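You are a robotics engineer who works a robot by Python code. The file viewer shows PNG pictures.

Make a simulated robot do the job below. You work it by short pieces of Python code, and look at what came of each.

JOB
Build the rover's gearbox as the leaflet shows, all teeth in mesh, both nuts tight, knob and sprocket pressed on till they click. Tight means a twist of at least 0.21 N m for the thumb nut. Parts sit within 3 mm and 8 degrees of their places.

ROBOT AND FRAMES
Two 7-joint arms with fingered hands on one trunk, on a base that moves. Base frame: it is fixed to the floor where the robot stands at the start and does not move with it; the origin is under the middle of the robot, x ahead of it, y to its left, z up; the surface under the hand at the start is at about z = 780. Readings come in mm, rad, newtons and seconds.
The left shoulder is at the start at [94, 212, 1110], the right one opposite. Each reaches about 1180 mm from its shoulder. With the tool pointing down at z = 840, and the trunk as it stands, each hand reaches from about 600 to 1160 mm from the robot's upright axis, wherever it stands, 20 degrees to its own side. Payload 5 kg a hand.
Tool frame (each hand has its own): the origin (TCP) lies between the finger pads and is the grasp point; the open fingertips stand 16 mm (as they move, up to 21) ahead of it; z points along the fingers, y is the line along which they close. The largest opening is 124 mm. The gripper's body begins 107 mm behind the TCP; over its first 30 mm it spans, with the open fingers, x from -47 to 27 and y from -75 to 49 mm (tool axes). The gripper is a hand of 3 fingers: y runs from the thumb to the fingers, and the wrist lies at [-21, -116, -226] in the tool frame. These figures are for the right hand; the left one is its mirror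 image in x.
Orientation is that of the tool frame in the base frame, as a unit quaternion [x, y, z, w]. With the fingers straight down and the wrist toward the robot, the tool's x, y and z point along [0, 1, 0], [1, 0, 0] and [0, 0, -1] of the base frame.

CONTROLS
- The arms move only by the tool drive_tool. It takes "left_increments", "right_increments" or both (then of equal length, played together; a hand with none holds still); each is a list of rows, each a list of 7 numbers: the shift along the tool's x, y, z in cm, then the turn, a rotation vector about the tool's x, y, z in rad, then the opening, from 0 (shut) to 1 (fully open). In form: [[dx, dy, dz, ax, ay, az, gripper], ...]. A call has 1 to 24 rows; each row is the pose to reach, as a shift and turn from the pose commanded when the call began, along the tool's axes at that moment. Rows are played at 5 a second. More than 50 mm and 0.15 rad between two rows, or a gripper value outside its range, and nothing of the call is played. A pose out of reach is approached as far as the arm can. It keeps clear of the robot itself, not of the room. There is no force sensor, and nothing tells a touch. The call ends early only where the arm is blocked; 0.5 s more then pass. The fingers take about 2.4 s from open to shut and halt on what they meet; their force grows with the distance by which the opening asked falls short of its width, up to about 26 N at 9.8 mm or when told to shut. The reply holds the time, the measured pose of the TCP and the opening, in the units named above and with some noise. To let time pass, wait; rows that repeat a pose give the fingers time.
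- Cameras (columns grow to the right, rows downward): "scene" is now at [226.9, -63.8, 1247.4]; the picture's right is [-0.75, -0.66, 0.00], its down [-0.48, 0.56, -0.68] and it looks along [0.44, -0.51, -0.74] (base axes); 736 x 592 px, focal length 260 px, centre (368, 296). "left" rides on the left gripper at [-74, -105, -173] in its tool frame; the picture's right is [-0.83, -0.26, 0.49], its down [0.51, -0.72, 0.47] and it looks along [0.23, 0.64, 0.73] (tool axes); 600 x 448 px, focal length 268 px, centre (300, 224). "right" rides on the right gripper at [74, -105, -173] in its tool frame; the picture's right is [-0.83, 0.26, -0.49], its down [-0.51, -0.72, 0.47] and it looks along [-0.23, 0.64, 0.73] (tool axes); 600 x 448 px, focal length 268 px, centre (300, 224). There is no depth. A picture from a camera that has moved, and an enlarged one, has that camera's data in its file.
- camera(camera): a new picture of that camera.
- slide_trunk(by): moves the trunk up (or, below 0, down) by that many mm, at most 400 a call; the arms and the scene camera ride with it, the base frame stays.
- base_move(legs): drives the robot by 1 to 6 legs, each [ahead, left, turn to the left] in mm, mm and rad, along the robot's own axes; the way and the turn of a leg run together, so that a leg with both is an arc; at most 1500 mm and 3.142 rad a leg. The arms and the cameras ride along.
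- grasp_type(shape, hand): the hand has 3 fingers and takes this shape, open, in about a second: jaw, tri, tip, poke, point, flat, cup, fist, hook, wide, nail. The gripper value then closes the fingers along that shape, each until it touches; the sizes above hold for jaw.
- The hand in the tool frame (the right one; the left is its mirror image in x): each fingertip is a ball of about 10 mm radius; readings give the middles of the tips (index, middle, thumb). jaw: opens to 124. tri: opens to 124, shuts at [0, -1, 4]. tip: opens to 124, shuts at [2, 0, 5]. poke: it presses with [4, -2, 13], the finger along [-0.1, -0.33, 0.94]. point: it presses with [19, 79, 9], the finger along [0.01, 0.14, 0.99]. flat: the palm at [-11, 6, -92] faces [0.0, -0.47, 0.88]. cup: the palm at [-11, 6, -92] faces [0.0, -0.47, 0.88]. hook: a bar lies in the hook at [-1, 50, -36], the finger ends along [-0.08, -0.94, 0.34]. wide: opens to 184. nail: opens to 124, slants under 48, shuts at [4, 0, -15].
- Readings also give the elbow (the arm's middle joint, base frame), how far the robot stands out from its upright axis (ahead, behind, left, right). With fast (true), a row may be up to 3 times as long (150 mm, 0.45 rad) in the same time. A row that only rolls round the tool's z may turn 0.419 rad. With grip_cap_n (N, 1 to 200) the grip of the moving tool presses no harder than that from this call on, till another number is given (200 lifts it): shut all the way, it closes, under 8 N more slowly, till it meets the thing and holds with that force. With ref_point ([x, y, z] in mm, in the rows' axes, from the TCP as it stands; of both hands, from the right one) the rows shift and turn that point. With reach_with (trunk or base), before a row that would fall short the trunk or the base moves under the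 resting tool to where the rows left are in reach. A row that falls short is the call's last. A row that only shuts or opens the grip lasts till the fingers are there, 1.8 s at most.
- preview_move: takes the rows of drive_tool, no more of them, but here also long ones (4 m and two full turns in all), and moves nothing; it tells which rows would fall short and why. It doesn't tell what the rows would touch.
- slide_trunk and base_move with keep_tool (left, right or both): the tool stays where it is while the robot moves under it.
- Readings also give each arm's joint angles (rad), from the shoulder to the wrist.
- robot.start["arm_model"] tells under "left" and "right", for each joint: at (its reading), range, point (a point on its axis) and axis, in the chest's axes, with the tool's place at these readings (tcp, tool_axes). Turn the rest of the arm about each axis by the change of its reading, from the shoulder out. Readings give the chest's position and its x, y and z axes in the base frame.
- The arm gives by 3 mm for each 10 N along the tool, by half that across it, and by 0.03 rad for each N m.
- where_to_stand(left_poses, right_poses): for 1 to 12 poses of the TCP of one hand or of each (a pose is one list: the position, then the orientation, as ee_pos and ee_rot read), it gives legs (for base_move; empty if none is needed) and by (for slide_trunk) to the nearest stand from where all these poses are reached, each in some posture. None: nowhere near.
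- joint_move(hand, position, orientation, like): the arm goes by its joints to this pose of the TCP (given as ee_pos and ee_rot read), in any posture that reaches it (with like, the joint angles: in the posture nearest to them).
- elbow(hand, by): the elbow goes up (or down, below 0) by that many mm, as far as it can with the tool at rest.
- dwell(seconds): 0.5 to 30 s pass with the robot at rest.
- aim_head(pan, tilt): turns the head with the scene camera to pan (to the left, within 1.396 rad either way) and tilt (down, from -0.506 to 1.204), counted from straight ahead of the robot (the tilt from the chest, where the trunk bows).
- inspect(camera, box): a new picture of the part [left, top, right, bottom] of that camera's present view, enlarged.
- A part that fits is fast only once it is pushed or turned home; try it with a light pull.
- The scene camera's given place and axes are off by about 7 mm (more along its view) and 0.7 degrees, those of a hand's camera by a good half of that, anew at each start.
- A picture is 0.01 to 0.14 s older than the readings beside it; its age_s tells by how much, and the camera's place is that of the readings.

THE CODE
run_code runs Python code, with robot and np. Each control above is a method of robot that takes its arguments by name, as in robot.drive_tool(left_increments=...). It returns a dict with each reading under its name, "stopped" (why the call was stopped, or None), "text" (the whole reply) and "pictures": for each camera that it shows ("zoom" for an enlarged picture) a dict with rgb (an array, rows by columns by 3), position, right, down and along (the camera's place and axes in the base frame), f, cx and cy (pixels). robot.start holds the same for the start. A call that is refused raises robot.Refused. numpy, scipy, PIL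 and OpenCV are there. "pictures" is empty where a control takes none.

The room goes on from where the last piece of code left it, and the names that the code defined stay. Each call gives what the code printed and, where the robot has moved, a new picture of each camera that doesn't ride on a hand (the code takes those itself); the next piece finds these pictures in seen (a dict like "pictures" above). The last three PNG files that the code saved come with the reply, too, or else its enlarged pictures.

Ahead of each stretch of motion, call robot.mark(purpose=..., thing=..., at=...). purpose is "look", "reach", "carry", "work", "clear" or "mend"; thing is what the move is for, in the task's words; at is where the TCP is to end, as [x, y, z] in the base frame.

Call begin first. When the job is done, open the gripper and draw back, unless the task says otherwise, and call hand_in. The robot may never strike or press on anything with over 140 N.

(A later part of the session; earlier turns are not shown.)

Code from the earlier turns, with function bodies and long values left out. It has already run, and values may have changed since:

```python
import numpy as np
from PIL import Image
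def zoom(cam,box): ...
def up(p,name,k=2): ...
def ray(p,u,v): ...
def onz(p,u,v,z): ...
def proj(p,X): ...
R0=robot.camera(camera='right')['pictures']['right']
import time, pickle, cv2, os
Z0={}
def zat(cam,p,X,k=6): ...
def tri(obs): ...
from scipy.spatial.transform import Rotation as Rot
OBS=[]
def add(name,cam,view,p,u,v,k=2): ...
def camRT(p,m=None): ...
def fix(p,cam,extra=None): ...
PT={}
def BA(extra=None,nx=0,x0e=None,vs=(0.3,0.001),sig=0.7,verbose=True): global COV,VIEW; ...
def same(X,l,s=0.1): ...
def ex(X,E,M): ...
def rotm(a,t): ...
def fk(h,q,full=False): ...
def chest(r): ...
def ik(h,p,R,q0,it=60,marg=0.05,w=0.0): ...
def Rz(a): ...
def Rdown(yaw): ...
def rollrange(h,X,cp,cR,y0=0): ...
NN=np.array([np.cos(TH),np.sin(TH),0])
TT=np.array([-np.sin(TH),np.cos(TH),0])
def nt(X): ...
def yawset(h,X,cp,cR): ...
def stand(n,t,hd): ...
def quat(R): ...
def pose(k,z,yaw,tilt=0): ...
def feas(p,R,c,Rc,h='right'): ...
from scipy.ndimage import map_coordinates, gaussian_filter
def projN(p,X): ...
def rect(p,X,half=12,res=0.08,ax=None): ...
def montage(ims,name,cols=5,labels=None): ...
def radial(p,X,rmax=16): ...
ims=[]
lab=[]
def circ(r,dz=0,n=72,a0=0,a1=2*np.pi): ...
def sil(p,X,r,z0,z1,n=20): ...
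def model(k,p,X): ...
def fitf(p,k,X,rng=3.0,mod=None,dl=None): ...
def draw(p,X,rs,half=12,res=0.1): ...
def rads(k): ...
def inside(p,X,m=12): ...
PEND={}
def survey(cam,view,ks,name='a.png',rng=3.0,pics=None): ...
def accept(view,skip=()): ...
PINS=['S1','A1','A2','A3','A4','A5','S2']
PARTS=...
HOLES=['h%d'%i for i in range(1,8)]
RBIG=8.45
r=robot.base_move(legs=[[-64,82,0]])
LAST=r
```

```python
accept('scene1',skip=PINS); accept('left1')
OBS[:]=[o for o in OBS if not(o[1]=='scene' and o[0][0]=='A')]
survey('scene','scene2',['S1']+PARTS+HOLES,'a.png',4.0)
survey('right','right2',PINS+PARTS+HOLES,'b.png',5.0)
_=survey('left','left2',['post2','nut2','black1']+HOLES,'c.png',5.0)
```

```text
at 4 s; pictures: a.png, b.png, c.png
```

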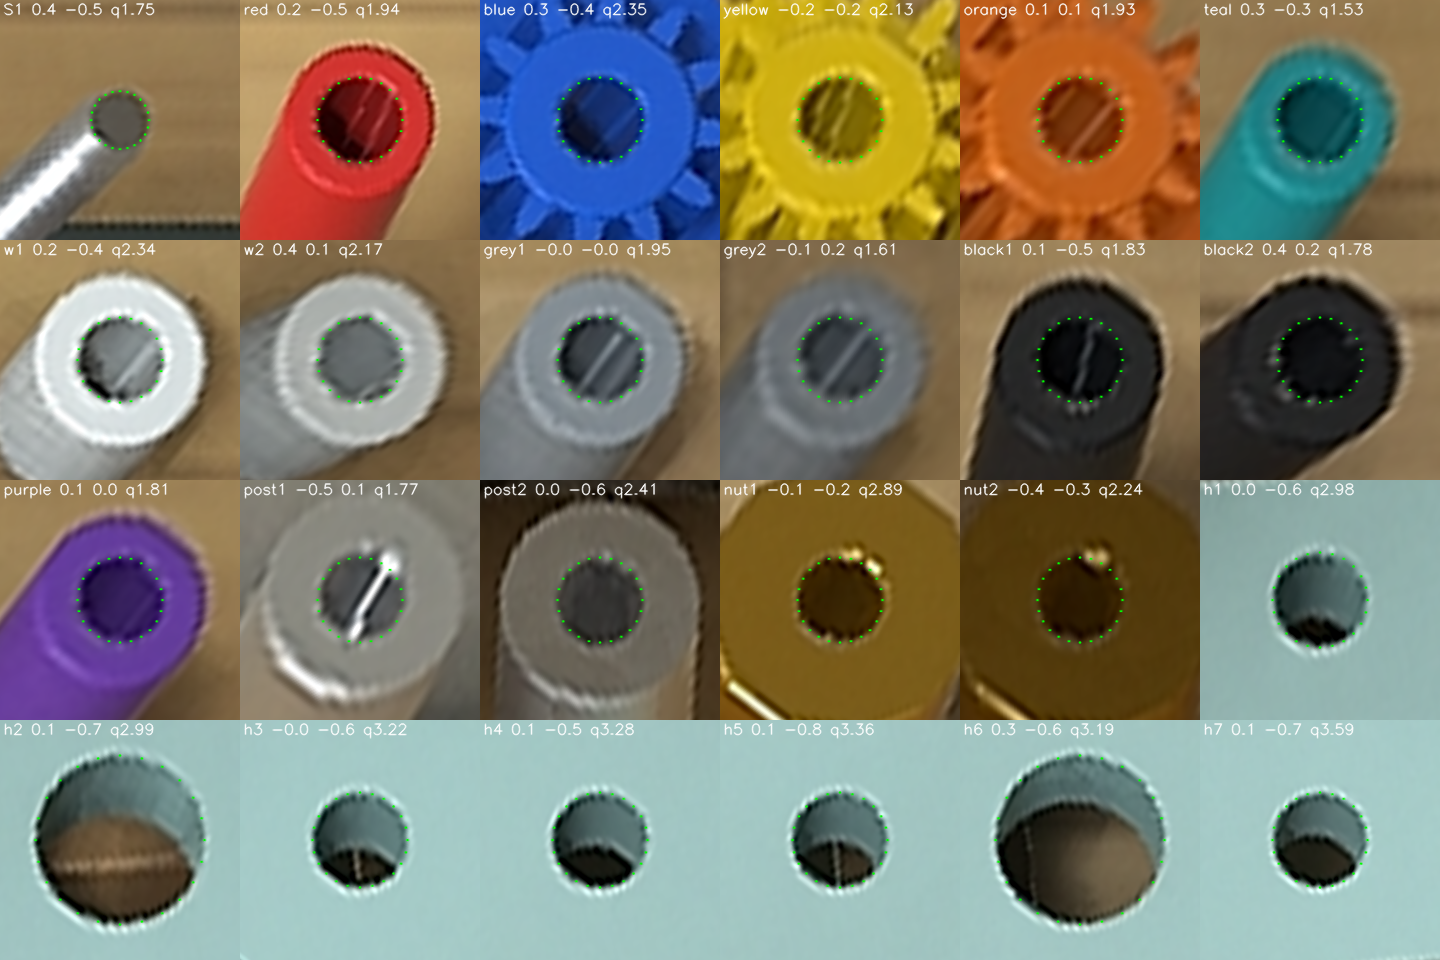

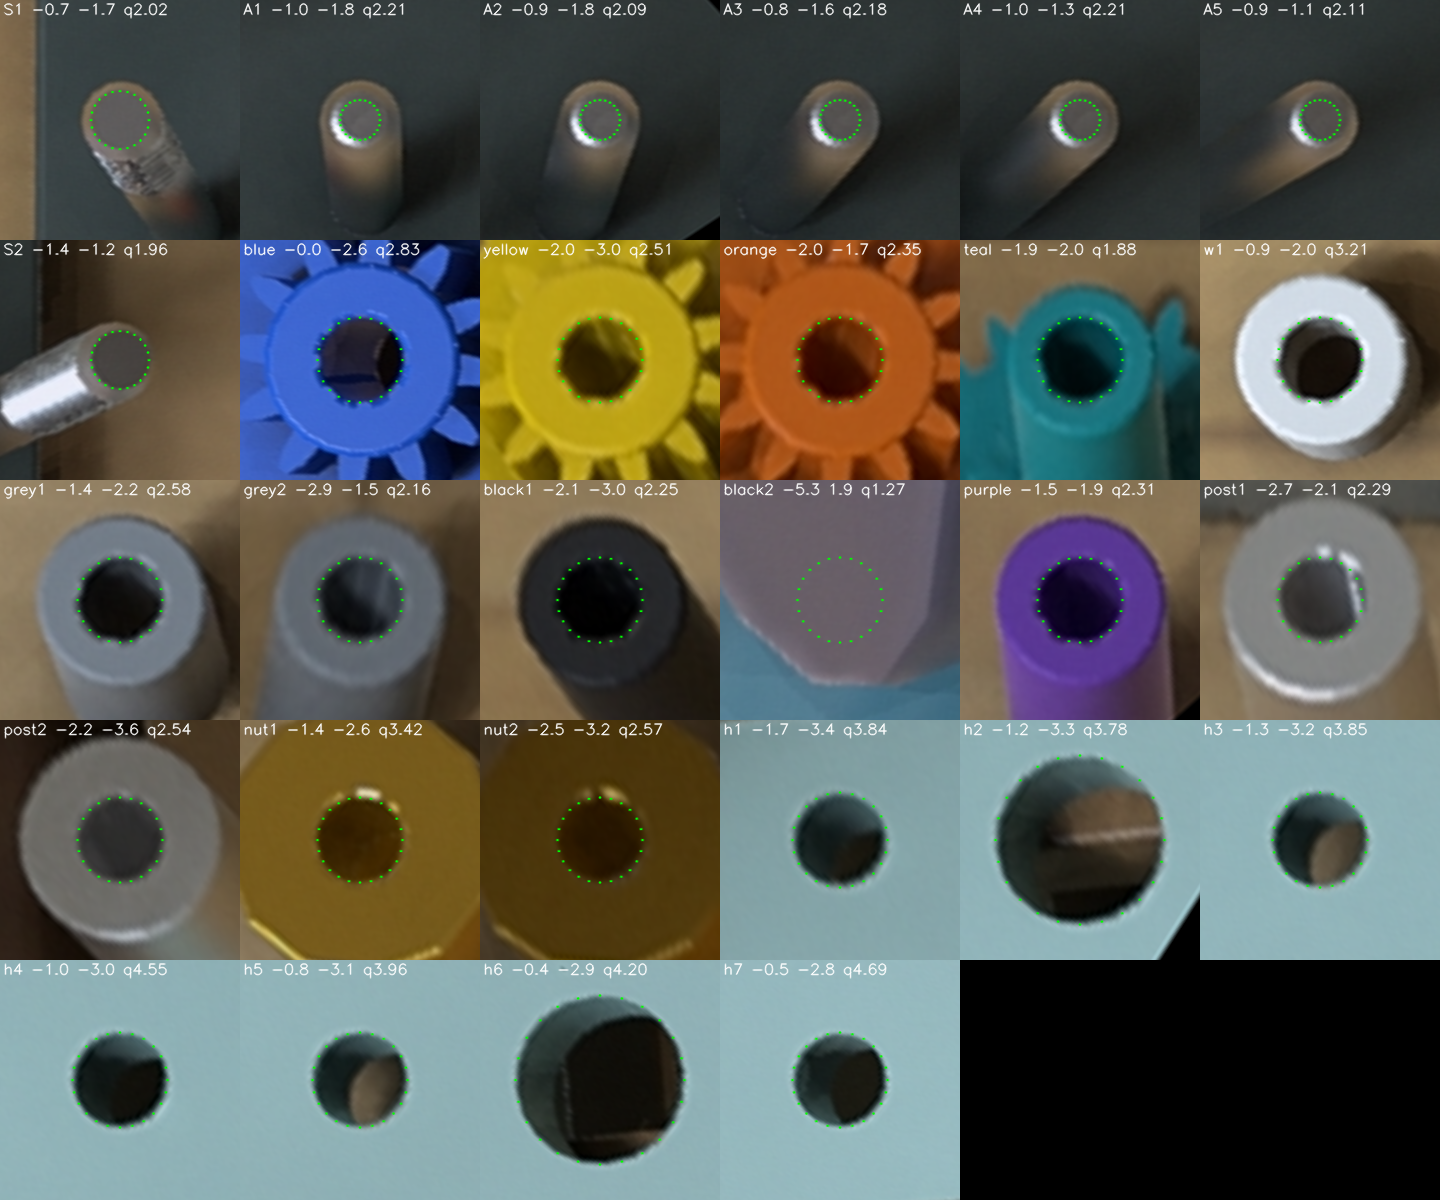

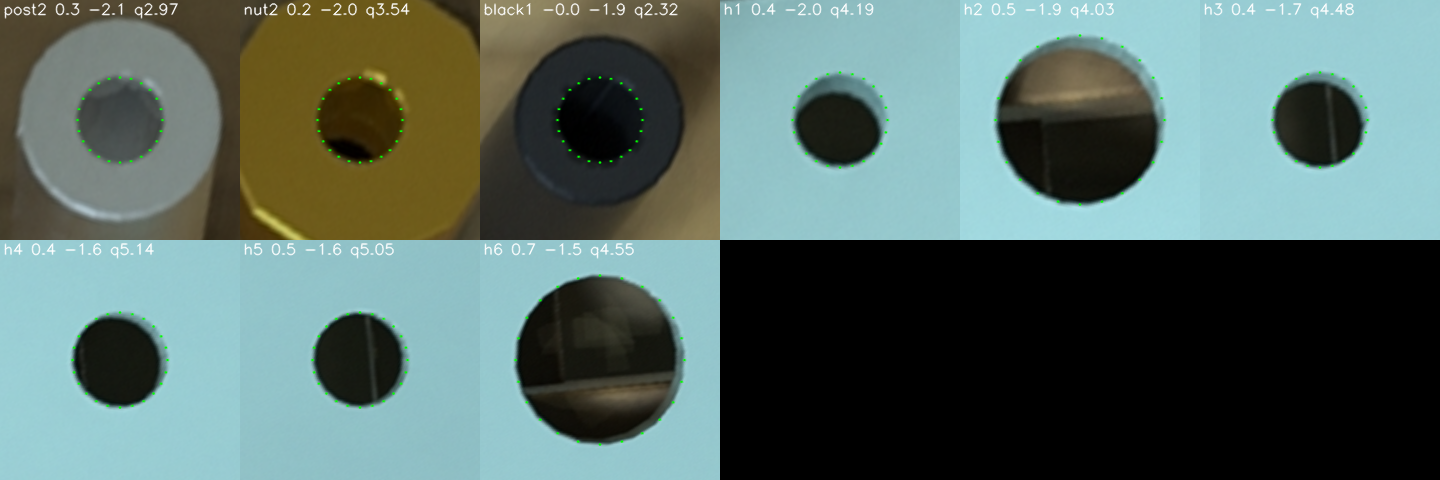

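```python
accept('scene2');accept('right2',skip=['black2']);accept('left2')
BA(ex,vs=(0.7,0.002),sig=0.4)
for n in PT: print(n,PT[n].round(2),end='; ')
print()
for v in VIEW: print(v,VIEW[v][:3].round(2),VIEW[v][3:].round(4))
for k in PINS: print(k,(PT[k]@NN).round(2),(PT[k]@TT).round(2))
def Rof(r,h='right'): return Rot.from_quat(r[h+'_ee_rot']).as_matrix()
CMD={'right':(np.array([406.,-590.,1264.5]),Rdown(0.001)),'left':(np.array([729.5,-45.,1178.]),Rdown(0.001))}
GR={'right':1.0,'left':1.0}
def rows_for(h,poses):
    p0,R0=CMD[h]
    return [[*map(float,R0.T@(np.array(p)-p0)/10),*map(float,Rot.from_matrix(R0.T@R).as_rotvec()),float(g)] for p,R,g in poses]
from scipy.spatial.transform import Slerp
def path(h,way,g=None,step=38,rstep=0.12,rad=40,ease=True,R=None,rspan=(0,1),gspan=(0,1),n=None):
    """way: positions; corners rounded; turn and opening spread over the way"""
    p0,R0=CMD[h]; R=R0 if R is None else R; g0=GR[h]; g=g0 if g is None else g
    W=[p0]+[np.array(w,float) for w in way]; P=[W[0]]
    for i in range(1,len(W)-1):
        a,b,c=W[i-1:i+2]; la,lc=np.linalg.norm(a-b),np.linalg.norm(c-b); rr=rad[i-1] if isinstance(rad,(list,tuple)) else rad
        A=b+(a-b)/la*min(rr,la*(0.5 if i>1 else .9)); C=b+(c-b)/lc*min(rr,lc*(0.5 if i<len(W)-2 else .9))
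        for t in np.linspace(0,1,9): P.append((1-t)**2*A+2*t*(1-t)*b+t*t*C)
    P.append(W[-1]); P=np.array(P); s=np.r_[0,np.cumsum(np.linalg.norm(np.diff(P,axis=0),axis=1)+1e-9)]
    rv=Rot.from_matrix(R@R0.T).as_rotvec(); ang=np.linalg.norm(rv)
    N=n or 1
    while True:
        t=np.arange(1,N+1)/N
        u=(0.45*t+0.55*(3*t*t-2*t**3)) if ease else t
        pos=np.stack([np.interp(u*s[-1],s,P[:,j]) for j in range(3)],-1)
        ur=np.clip((u-rspan[0])/(rspan[1]-rspan[0]),0,1); ug=np.clip((u-gspan[0])/(gspan[1]-gspan[0]),0,1)
        if np.linalg.norm(np.diff(np.r_[[p0],pos],axis=0),axis=1).max()<=step and np.diff(np.r_[0,ur]).max()*ang<=rstep: break
        N+=1
    return [(pos[i],Rot.from_rotvec(rv*ur[i]).as_matrix()@R0,g0+(g-g0)*ug[i]) for i in range(N)]
LOG=[]
def play(poses=None,left=None,show=True,**kw):
    global LAST
    n=len(poses if poses is not None else left)
    for i in range(0,n,24):
        a={}
        if poses is not None: a['right_increments']=rows_for('right',poses[i:i+24])
        if left is not None: a['left_increments']=rows_for('left',left[i:i+24])
        r=robot.drive_tool(**a,**kw); LAST=r
        for h,ps in (('right',poses),('left',left)):
            if ps is not None:
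                p,R,g=ps[i:i+24][-1]; CMD[h]=(np.array(p,float),R); GR[h]=g
        if r['stopped']: print('STOPPED',r['text']); raise RuntimeError('stopped')
    e=np.array(r['right_ee_pos'])-CMD['right'][0]; er=Rot.from_matrix(Rof(r)@CMD['right'][1].T).as_rotvec()
    LOG.append((r['time_s'],CMD['right'],e,er))
    if show: print('t',r['time_s'],'cmd',CMD['right'][0].round(1),'err',e.round(1),er.round(3),'open',r['right_opening'],'tips',r['right_fingertips'],'q',r['right_joint angles'],'elbow',r['right_elbow'],'chest',r['chest position'])
    return r
def preview(poses,h='right'):
    r=robot.preview_move(**{h+'_increments':rows_for(h,poses)}); print(r['text'])
ps=path('right',[[440,-260,980],[431,-224,900]],g=0.4,R=Rdown(np.radians(10)),rad=80,step=46); print(len(ps)); preview(ps)
```

```text
rms px 0.28 worst [('S2', 'right0', np.float64(2.8)), ('cNL', 'scene0', np.float64(0.8)), ('S2', 'right1', np.float64(0.7)), ('knob', 'scene0', np.float64(0.7)), ('pc2', 'right0', np.float64(0.6))]
scene [-0.04 -9.06 -3.65] [-0.0063  0.0009  0.0131] sd [2.43 2.23 2.87] [0.0013 0.0022 0.0024]
left [1.7  2.45 5.4 ] [-0.0064  0.0006 -0.0009] sd [2.05 2.11 3.08] [0.0027 0.0026 0.0025]
right [ 0.47 -1.29 -3.53] [-0.0024 -0.0025 -0.0066] sd [2.   1.96 3.05] [0.0019 0.0019 0.0024]
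A1 [ 381.64 -527.55  857.64]; A2 [ 387.95 -565.74  857.64]; A3 [ 365.92 -597.56  857.64]; A4 [ 372.22 -635.63  857.64]; A5 [ 350.27 -667.46  857.64]; S1 [ 399.77 -480.21  873.56]; S2 [ 346.52 -718.19  873.55]; black1 [ 799.23 -318.38  805.4 ]; black2 [ 435.19 -756.95  805.4 ]; blue [ 361.68 -316.43  796.29]; cFL [ 446.79 -473.18  791.86]; cFR [ 385.82 -744.74  792.02]; cNL [ 360.16 -453.7   791.35]; cNR [ 299.41 -725.34  791.86]; grey1 [ 584.22 -483.36  796.27]; grey2 [ 749.5  -711.03  796.27]; h1 [ 770.64 -184.45  796.51]; h2 [ 719.9  -185.5   796.51]; h3 [ 686.08 -166.73  796.49]; h4 [ 648.71 -176.73  796.52]; h5 [ 614.85 -157.94  796.51]; h6 [ 577.49 -167.98  796.51]; h7 [ 528.55 -154.64  796.52]; knob [ 481.16 -697.68  795.27]; leafc [ 539.36 -747.32  778.28]; m1 [ 368.22 -501.78  792.93]; m2 [ 372.16 -484.33  792.94]; m3 [ 356.49 -480.76  792.9 ]; m4 [ 352.71 -498.27  792.98]; nut1 [ 639.27 -312.96  792.48]; nut2 [ 845.63 -252.01  792.49]; orange [ 625.2  -680.25  796.3 ]; pc1 [ 786.25 -162.27  796.53]; pc2 [ 780.55 -209.87  796.49]; pc3 [ 512.79 -177.18  796.51]; pc4 [ 517.97 -129.95  796.51]; post1 [ 785.82 -520.58  834.3 ]; post2 [ 830.36 -188.37  834.33]; purple [ 584.08 -551.83  814.3 ]; red [ 431.14 -226.26  856.27]; sprocket [ 620.16 -425.14  795.94]; teal [ 680.02 -554.84  820.51]; w1 [ 455.55 -423.78  787.28]; w2 [ 287.7  -763.52  787.27]; yellow [ 754.85 -383.1   796.3 ]; 
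left0 [ 0.25 -0.06 -0.11] [0.0004 0.0011 0.0006]
left1 [ 0.12 -0.06 -0.03] [-0.0007 -0.0002 -0.0007]
left2 [-0.24  0.29  0.28] [-0.0005 -0.0008 -0.    ]
right0 [0.73 0.03 0.58] [-0.0006 -0.0001  0.0007]
right1 [-1.01  0.48 -0.49] [-0.0014 -0.0003 -0.0017]
right2 [ 0.21 -0.64 -0.17] [ 0.0017  0.0001 -0.    ]
scene0 [ 0.17 -0.21  0.05] [-0.0003 -0.0001  0.0003]
scene1 [-0.04 -0.02  0.02] [-0.0001  0.0001  0.0002]
scene2 [-0.13  0.1  -0.1 ] [0.     0.     0.0002]
S1 494.74 -381.65
A1 487.36 -431.79
A2 501.83 -467.7
A3 487.25 -503.54
A4 501.69 -539.33
A5 487.2 -575.17
S2 494.58 -625.5
15
every row is in reach
right fingertips at the last pose, as now bent (base frame): [[500.0, -201.0, 898.0], [505.0, -226.0, 897.0], [361.0, -235.0, 899.0]]
at 4 s; pictures: scene
```

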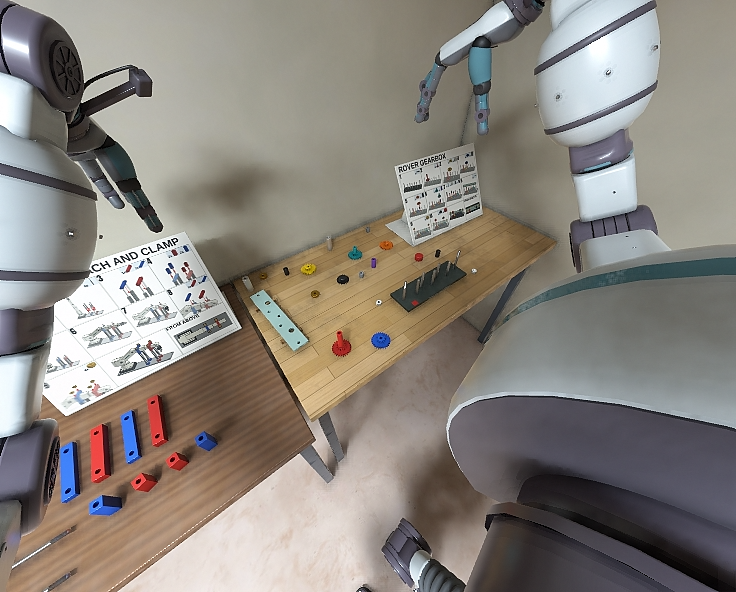

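```python
def rad(a): return np.radians(a)
X=PT['red']; Y0=rad(0)
G0=np.array([-4,2,0.])
def tcp_for(X,R,g=G0): return np.array(X,float)-R@np.array(g,float)
Rr=Rdown(Y0); T=tcp_for([X[0],X[1],892],Rr)
ps=path('right',[T+[0,-25,75],T],g=45/124,R=Rr,rad=80,step=46)
pl=path('left',[[640,230,1110]],step=46,n=len(ps))
r=robot.preview_move(right_increments=rows_for('right',ps),left_increments=rows_for('left',pl)); print(r['text'],len(ps),len(pl))
if 'every row is in reach' in r['text']:
    robot.mark(purpose='reach',thing='red gear',at=T.tolist())
    r=play(ps,pl); print(r['text'])
    up(robot.camera(camera='right')['pictures']['right'],'a.png')
    up(zat('scene',fix(robot.camera(camera='scene')['pictures']['scene'],'scene'),T+[0,0,20],5),'b.png')
```

```text
right hand would fall short: row 12 (row 12: joint 4 at its end (1 is at the shoulder); short by 25.0 mm and 0.0 rad; another posture of the arm reaches the last pose; with reach_with the robot looks for a place from which the rows are in reach)
left fingertips at the last pose, as now bent (base frame): [[712.0, 221.0, 1107.0], [713.0, 246.0, 1106.0], [569.0, 230.0, 1108.0]]
right fingertips at the last pose, as now bent (base frame): [[501.0, -212.0, 890.0], [502.0, -237.0, 889.0], [358.0, -221.0, 891.0]] 15 15
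at 4 s; pictures: scene
```

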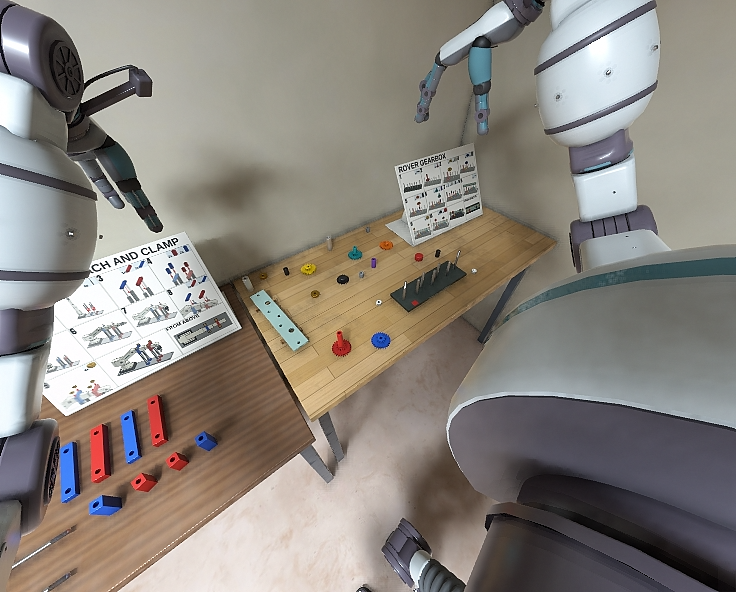

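```python
Rr=Rdown(rad(30)); T=tcp_for([X[0],X[1],892],Rr)
ps=path('right',[T+[5,-35,65],T],g=45/124,R=Rr,rad=80,step=46)
pl=path('left',[[640,230,1110]],step=46,n=len(ps))
r=robot.preview_move(right_increments=rows_for('right',ps),left_increments=rows_for('left',pl)); print(r['text'],len(ps),len(pl))
def look(X=None,k=5):
    a=robot.camera(camera='right')['pictures']['right']; up(a,'a.png')
    X=CMD['right'][0] if X is None else X
    up(zat('scene',fix(robot.camera(camera='scene')['pictures']['scene'],'scene'),X,6),'b.png')
    up(zat('right',fix(a,'right'),X,k),'c.png')
if 'short' not in r['text']:
    robot.mark(purpose='reach',thing='red gear',at=T.tolist())
    r=play(ps,pl); print(r['text']); look(k=3)
```

```text
every row is in reach
left fingertips at the last pose, as now bent (base frame): [[712.0, 221.0, 1107.0], [713.0, 246.0, 1106.0], [569.0, 230.0, 1108.0]]
right fingertips at the last pose, as now bent (base frame): [[485.0, -179.0, 890.0], [498.0, -200.0, 889.0], [366.0, -258.0, 891.0]] 15 15
t 7.9 cmd [ 427.4 -223.8  892. ] err [0.4 1.5 1.8] [ 0.    -0.007  0.003] open 44.9 tips [[8.7, 31.1, 5.3], [-15.5, 32.1, 5.0], [-0.4, -32.3, 2.9]] q [0.22, 0.871, 0.143, 2.396, 0.958, -1.325, 0.049] elbow [-26.6, -502.1, 961.7] chest [-15.0, 81.2, 1275.0]
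time_s: 7.9
left_ee_pos: [640.6, 229.4, 1110.0]
left_ee_rot: [0.707, 0.707, 0.001, 0.001]
left_opening: 123.5
left_shape: jaw
left_fingertips: [[-9.6, 71.2, 4.0], [16.1, 72.3, 5.0], [-0.4, -71.7, 2.2]]
left_joint angles: [1.56, 0.749, -0.862, 2.08, 0.859, -1.751, 0.979]
left_elbow: [344.6, 598.5, 1130.5]
right_ee_pos: [427.8, -222.3, 893.8]
right_ee_rot: [0.499, 0.867, 0.002, 0.003]
right_opening: 44.9
right_shape: jaw
right_fingertips: [[8.7, 31.1, 5.3], [-15.5, 32.1, 5.0], [-0.4, -32.3, 2.9]]
right_joint angles: [0.22, 0.871, 0.143, 2.396, 0.958, -1.325, 0.049]
right_elbow: [-26.6, -502.1, 961.7]
left joints allow a turn about the tool's z of: [3.84, -1.92]
right joints allow a turn about the tool's z of: [0.698, -3.665]
trunk travel left (down, up): [-460.0, 104.0]
robot x, y, heading: [-63.2, 82.3, 0.002]
stands out: [800.0, 260.0, 611.0, 678.0]
chest position: [-15.0, 81.2, 1275.0]
chest axes: [[0.9081, 0.002, -0.4187], [-0.0023, 1.0, -0.0002], [0.4187, 0.0011, 0.9081]]
head pan, tilt: [-0.853, 0.829]
at 8 s; pictures: scene, a.png, b.png, c.png
```

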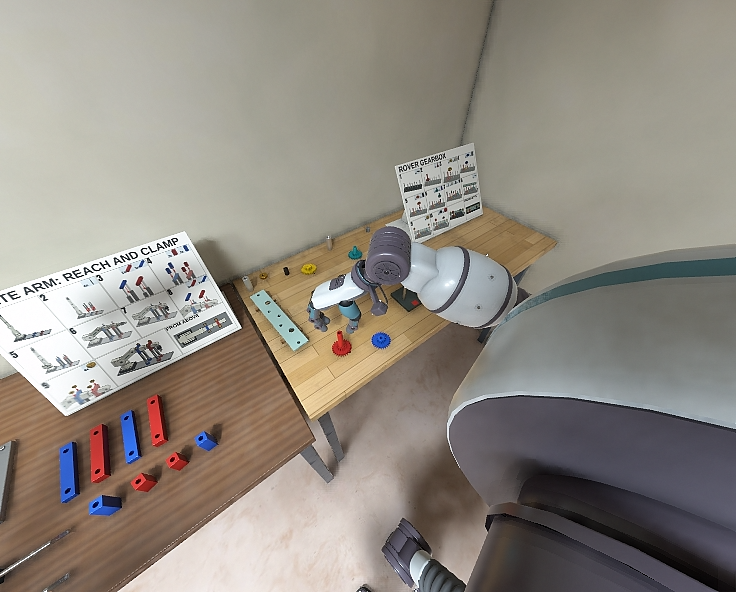

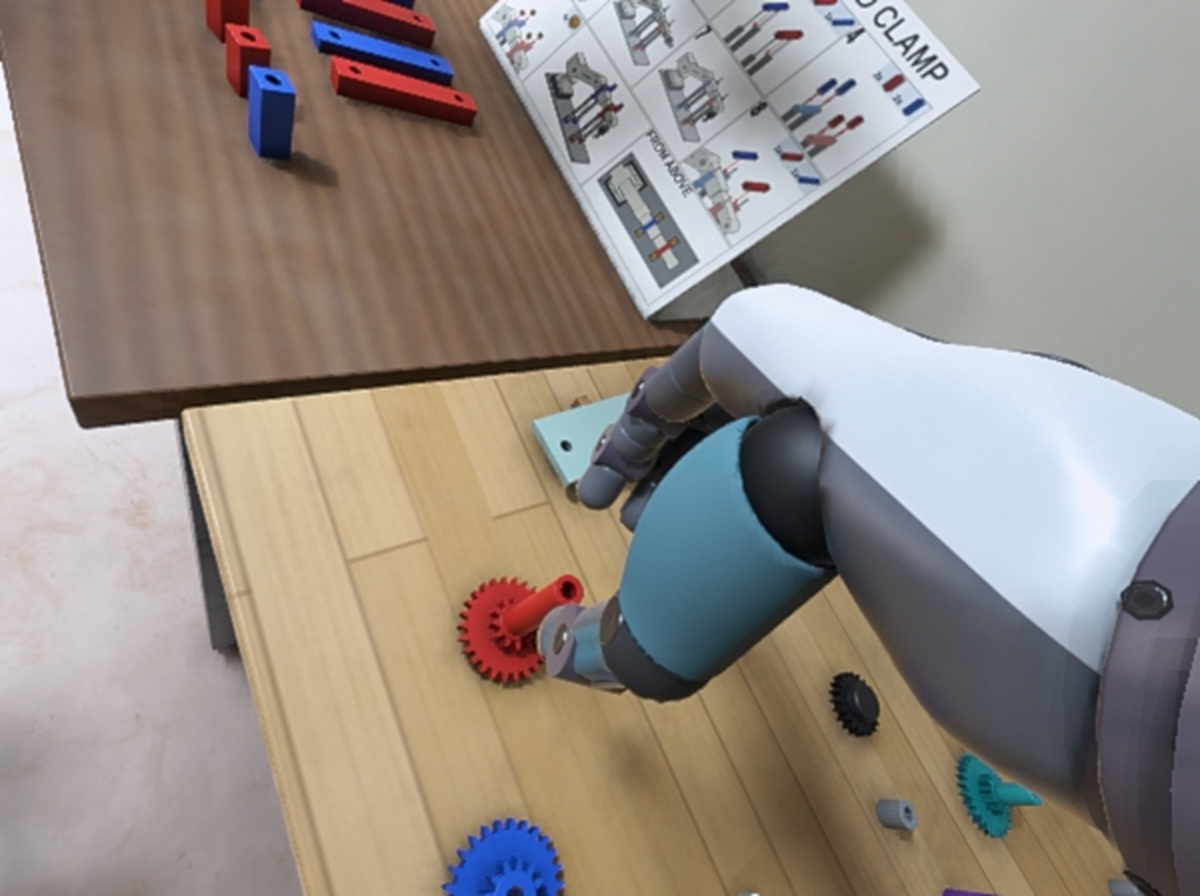

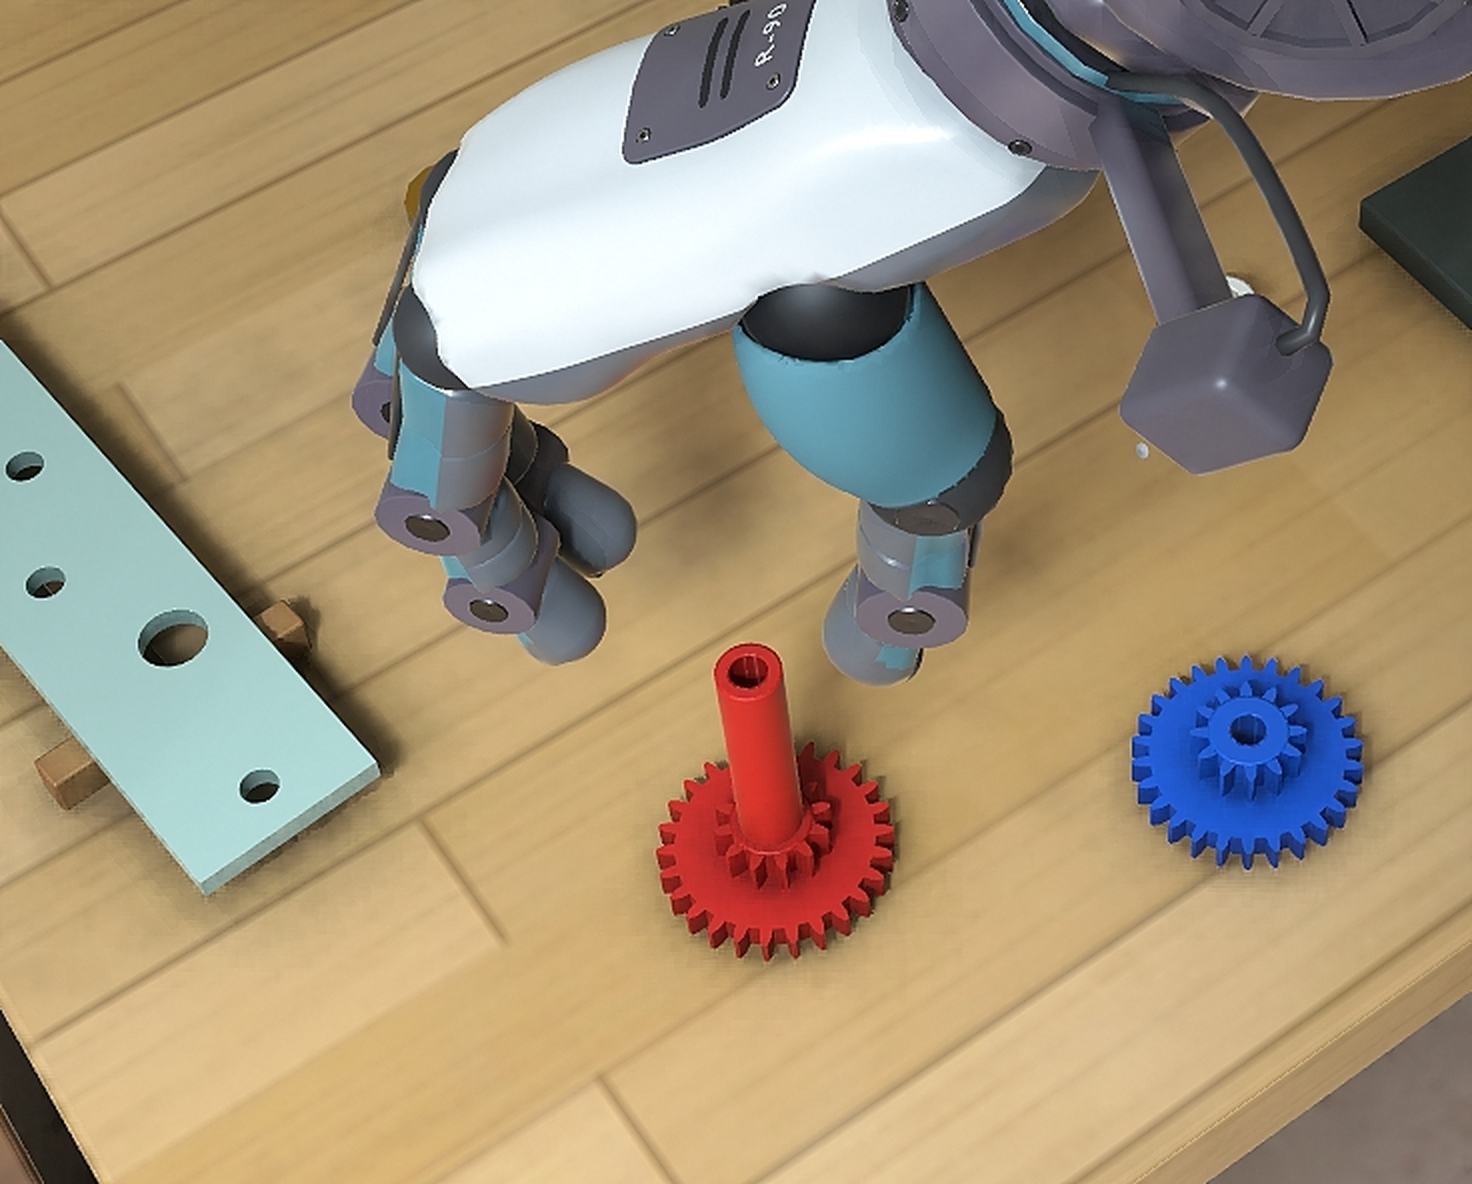

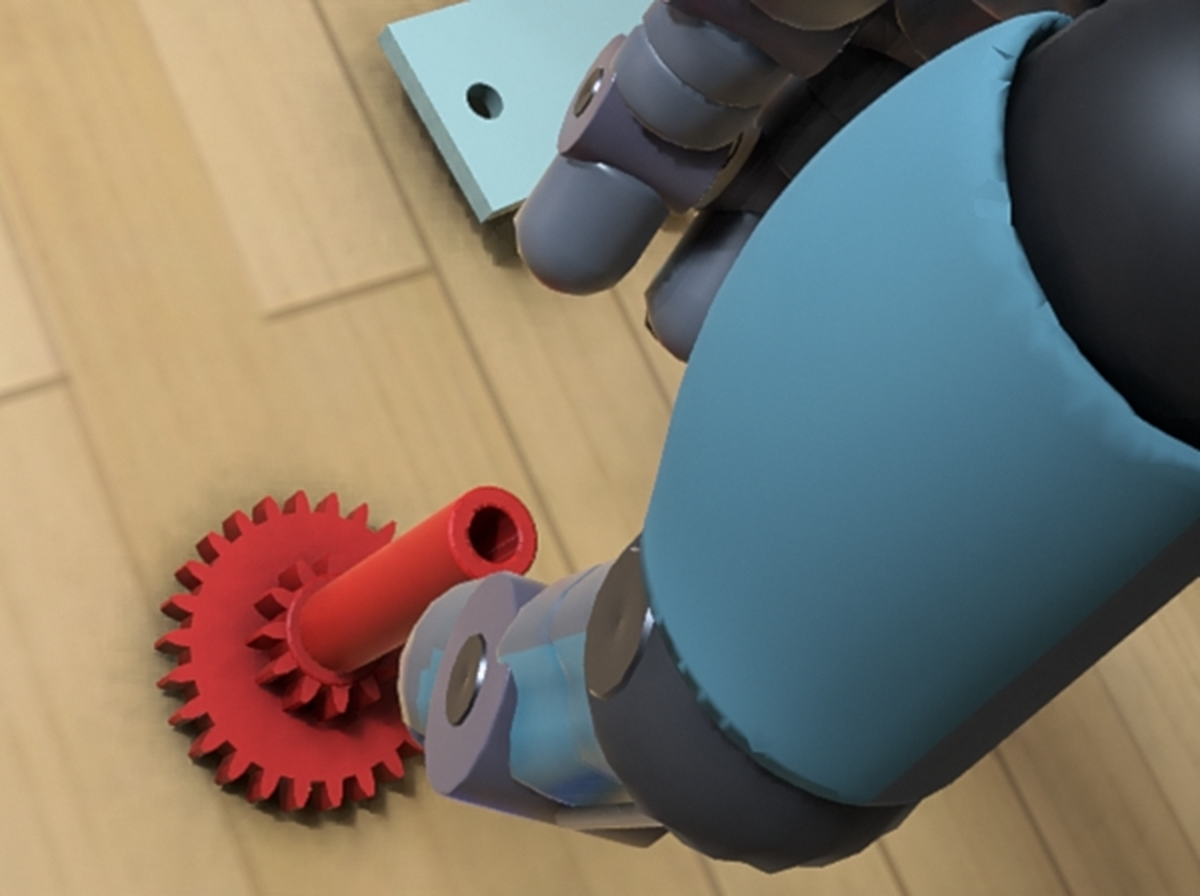

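```python
def toolcam(r,p):
    Rt=Rof(r); Rc,o=camRT(p); return Rt.T@Rc, Rt.T@(o-np.array(r['right_ee_pos']))
pa=robot.camera(camera='right')['pictures']['right']
print(toolcam(LAST,pa)); print(toolcam(robot.start,R0))
survey('right','right3',['red','blue','h7','grey1','w1','teal'],'a.png',4.0)
survey('scene','scene3',['red','blue','h7','h6','h5','h4','h1','yellow','black1','nut2','post2','post1'],'b.png',3.0)
def fitball(p,X,r=10,arcs=None,rng=3.0,fitr=True):
    """silhouette of a ball; arcs: (a0,a1) image angles in degrees (0 right, 90 down)"""
    X=np.array(X,float); d=X-p['position']; D=np.linalg.norm(d); d/=D
    e1=p['right']-d*(d@p['right']); e1/=np.linalg.norm(e1); e2=np.cross(d,e1)
    th=np.radians(np.linspace(*arcs,60)); N=np.cos(th)[:,None]*e1+np.sin(th)[:,None]*e2
    im=gaussian_filter(p['rgb'].astype(np.float32),(0.7,0.7,0)); dl=max(.15,0.8*D/p['f'])
    def sc(S):
        G=X+S[:,0,None,None]*e1+S[:,1,None,None]*e2+S[:,2,None,None]*N[None]
        a=projN(p,G+N*dl)-.5; b=projN(p,G-N*dl)-.5
        va,vb=[np.stack([map_coordinates(im[...,c],[x[...,1],x[...,0]],order=1,mode='nearest') for c in range(3)],-1) for x in (a,b)]
        return np.sqrt(np.linalg.norm(va-vb,axis=-1)+2).mean(1)
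    c=np.array([0,0,r],float)
    for R,RR,st in ((rng,1.5,0.25),(0.3,0.3,0.05)):
        g=np.arange(-R,R+1e-6,st); gr=np.arange(-RR,RR+1e-6,st) if fitr else np.array([0.])
        S=c+np.stack(np.meshgrid(g,g,gr),-1).reshape(-1,3); c=S[sc(S).argmax()]
    Y=X+c[0]*e1+c[1]*e2; im=p['rgb'].copy()
    for u,v in projN(p,Y+N[::3]*c[2]): cv2.circle(im,(int((u-.5)*16),int((v-.5)*16)),12,(0,255,0),-1,cv2.LINE_AA,4)
    u,v=proj(p,Y); w=int(2.0*r*p['f']/D); crop=cv2.getRectSubPix(im,(2*w,2*w),(float(u),float(v)))
    return Y,c,cv2.resize(crop,(300,300),interpolation=cv2.INTER_CUBIC)
tips=np.array(LAST['right_ee_pos'])+np.array(LAST['right_fingertips'])@Rof(LAST).T
ps_=robot.camera(camera='scene')['pictures']['scene']; zs=zat('scene',fix(ps_,'scene'),CMD['right'][0]); zr=zat('right',fix(pa,'right'),tips[0])
ims=[];FB=[]
for z,cam,i,arc in [(zs,'scene',0,(-20,150)),(zs,'scene',1,(-40,80)),(zs,'scene',2,(70,220)),(zr,'right',0,(40,200))]:
    Y,c,im=fitball(fix(z,cam),tips[i],arcs=arc,rng=4); print(cam,i,c); ims.append(im); FB.append((cam,i,z,proj(fix(z,cam),Y)))
montage(ims,'c.png')
```

```text
(array([[-0.83024138, -0.50662017, -0.23245483],
       [ 0.2616652 , -0.72246058,  0.63998596],
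       [-0.49216925,  0.47051749,  0.73238154]]), array([  71.46049957, -103.13516788, -170.69936774]))
(array([[-0.82955286, -0.50813969, -0.23159472],
       [ 0.26069083, -0.71914753,  0.6441018 ],
       [-0.49384446,  0.47394186,  0.72903824]]), array([  73.2       , -103.58586656, -171.6076579 ]))
scene 0 [-3.2   0.25  9.55]
scene 1 [-1.7  1.5  8.8]
scene 2 [-0.8   2.25 11.2 ]
right 0 [-1.6  -0.45  9.35]
at 8 s; pictures: a.png, b.png, c.png
```

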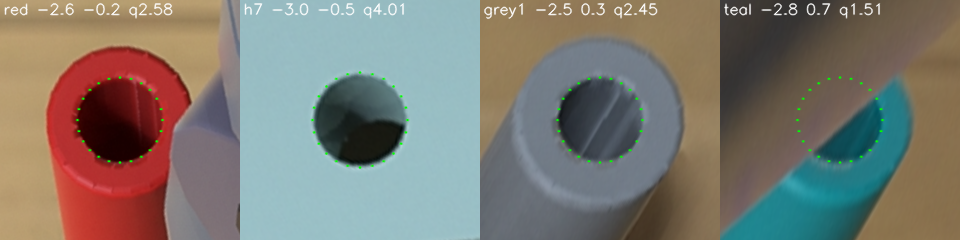

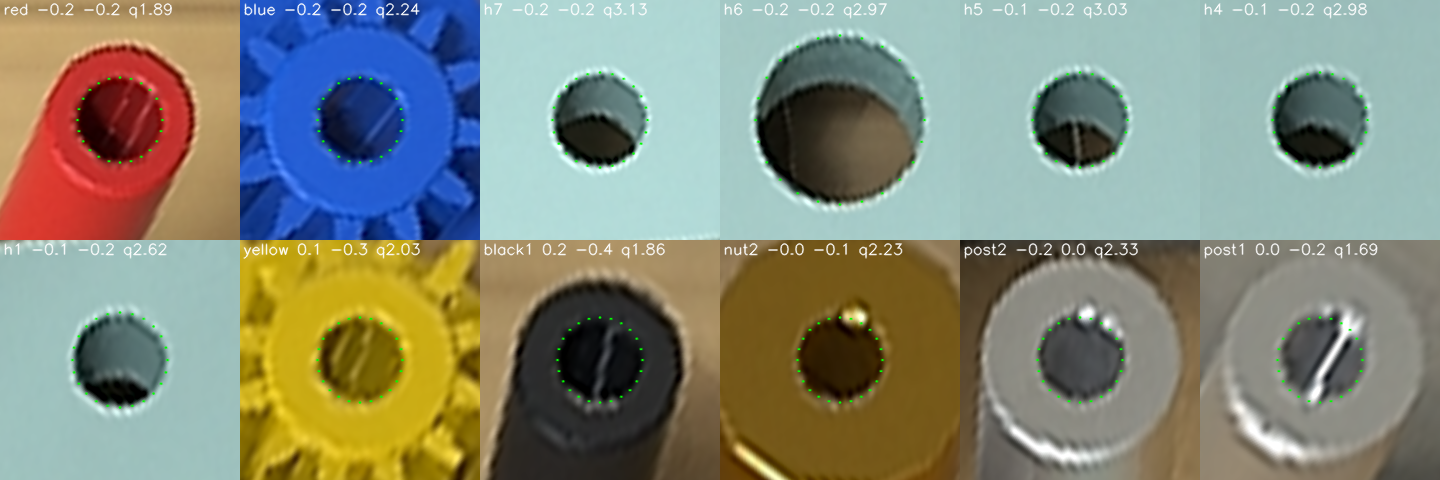

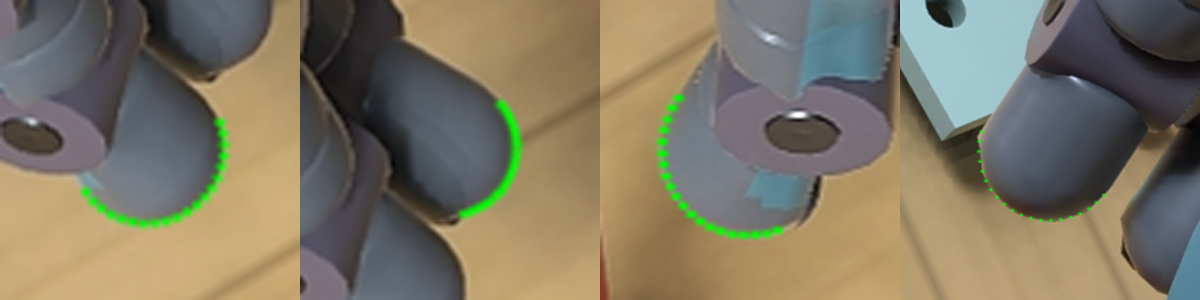

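```python
accept('right3',skip=['teal']); accept('scene3')
z=zat('right',fix(pa,'right'),PT['blue']); p=fix(z,'right'); Y,q=fitf(p,'blue',PT['blue']+[-2.5,0,0],2); print(Y-PT['blue'],q); 
OBS.append(('blue','right','right3',{a:b for a,b in z.items() if a!='rgb'},*proj(p,Y)))
Cn=Rot.from_matrix([toolcam(LAST,pa)[0],toolcam(robot.start,R0)[0]]).mean().as_matrix(); cn=np.array([74,-105,-173.])
def tcp_from_cam(p):
    Rc,o=camRT(p); Rt=Rc@Cn.T; return o-Rt@cn,Rt
t,Rt=tcp_from_cam(pa); print('cam-derived - cmd',t-CMD['right'][0],Rot.from_matrix(Rt@CMD['right'][1].T).as_rotvec())
print('start',tcp_from_cam(R0)[0])
TIPP={}
tt=(CMD['right'][0]*2+np.array(LAST['right_ee_pos']))/3+np.array(LAST['right_fingertips'])@CMD['right'][1].T
for cam,i,z,uv in FB:
    n='tip%d_3'%i; TIPP[n]=tt[i]; PT[n]=tt[i].copy(); OBS.append((n,cam,cam+'3',{a:b for a,b in z.items() if a!='rgb'},*uv))
def ex2(X,E,M):
    r=ex(X,E,M)
    for n,v in TIPP.items(): r+=list((X[n]-v)/1.0)
    return r
OBS[:]=[o for o in OBS if not(o[0]=='S2' and o[2]=='right0')]
BA(ex2,vs=(0.7,0.002),sig=0.4)
for v in VIEW: print(v,VIEW[v][:3].round(2),VIEW[v][3:].round(4))
for n in ['red','blue','w1','A1']: print(n,PT[n].round(2))
for n in TIPP: print(n,(PT[n]-TIPP[n]).round(2))
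```

```text
[-2.1125 -0.3875  0.    ] 1.8684933185577393
cam-derived - cmd [ 2.89075577 -0.06137225 -0.76393562] [-0.00061342 -0.0049      0.00178869]
start [ 467.71524533 -671.540872   1104.88397272]
rms px 0.19 worst [('cNL', 'scene0', np.float64(0.8)), ('tip0_3', 'scene3', np.float64(0.8)), ('pc2', 'right0', np.float64(0.7)), ('knob', 'scene0', np.float64(0.6)), ('pc2', 'left0', np.float64(0.5))]
scene [  3.23 -10.24  -3.72] [-0.0061  0.      0.0121] sd [0.97 0.79 1.31] [0.0011 0.0016 0.0017]
left [3.07 2.31 3.09] [-0.0073  0.0008 -0.0022] sd [1.3  1.31 1.32] [0.0024 0.0025 0.002 ]
right [ 2.7   0.04 -4.68] [-0.0017 -0.003  -0.0074] sd [0.86 0.8  1.21] [0.0015 0.0014 0.0017]
left0 [ 0.26 -0.08 -0.17] [0.0004 0.0012 0.0005]
left1 [ 0.14 -0.05 -0.01] [-0.0007 -0.0003 -0.0007]
left2 [-0.19  0.3   0.27] [-0.0006 -0.0007 -0.0001]
right0 [0.76 0.23 0.76] [-0.0007 -0.0005  0.0003]
right1 [-1.    0.61 -0.35] [-0.0015 -0.0006 -0.0021]
right2 [ 0.21 -0.42 -0.14] [ 0.0014 -0.0001 -0.0005]
right3 [ 0.13 -0.39 -0.32] [0.0006 0.0007 0.0012]
scene0 [ 0.16 -0.27 -0.08] [-0.0003 -0.0001  0.0002]
scene1 [-0.07  0.01 -0.03] [-0.0001  0.0001  0.0001]
scene2 [-0.03  0.05 -0.1 ] [0.     0.0001 0.0001]
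scene3 [0.   0.07 0.18] [-0.0001 -0.0001  0.0002]
red [ 429.14 -228.58  857.85]
blue [ 360.05 -318.95  797.66]
w1 [ 454.02 -426.14  788.57]
A1 [ 380.32 -529.95  858.7 ]
tip0_3 [1.72 0.44 0.36]
tip1_3 [0.17 0.18 0.03]
tip2_3 [-1.17 -0.07 -0.51]
at 8 s; pictures: 131_zoom.png
```

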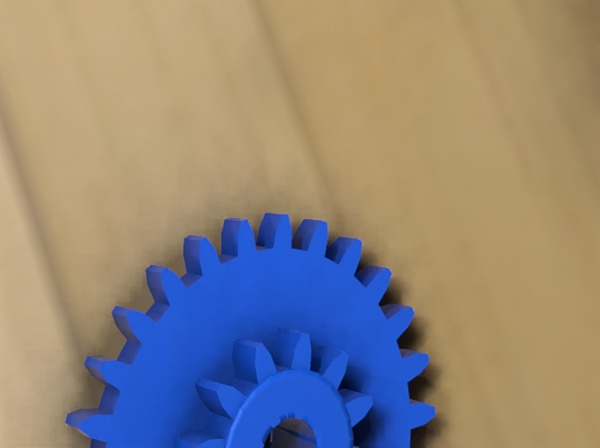

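```python
cn=np.array([72.6,-103.3,-171.3]); G0=np.array([-3.5,3,0.])
ZT=779.6
X=PT['red']; T=tcp_for([X[0],X[1],844],CMD['right'][1],G0)
robot.mark(purpose='reach',thing='red gear',at=T.tolist())
ps=path('right',[T+[0,0,25],T],g=28/124,step=18,rad=15)
ps+=[(T,CMD['right'][1],0.0)]
r=play(ps,grip_cap_n=9); look(T-[0,0,25],k=3.5)
```

```text
t 10.6 cmd [ 424.8 -227.   844. ] err [1.5 1.4 1.4] [ 0.002 -0.008  0.003] open 4.1 tips [[9.1, 8.4, 5.4], [-16.4, 11.2, 5.2], [0.7, -17.9, 4.5]] q [0.155, 0.827, 0.117, 2.349, 0.897, -1.246, -0.014] elbow [-48.3, -486.4, 948.5] chest [-15.1, 80.9, 1275.1]
at 11 s; pictures: scene, a.png, b.png, c.png
```

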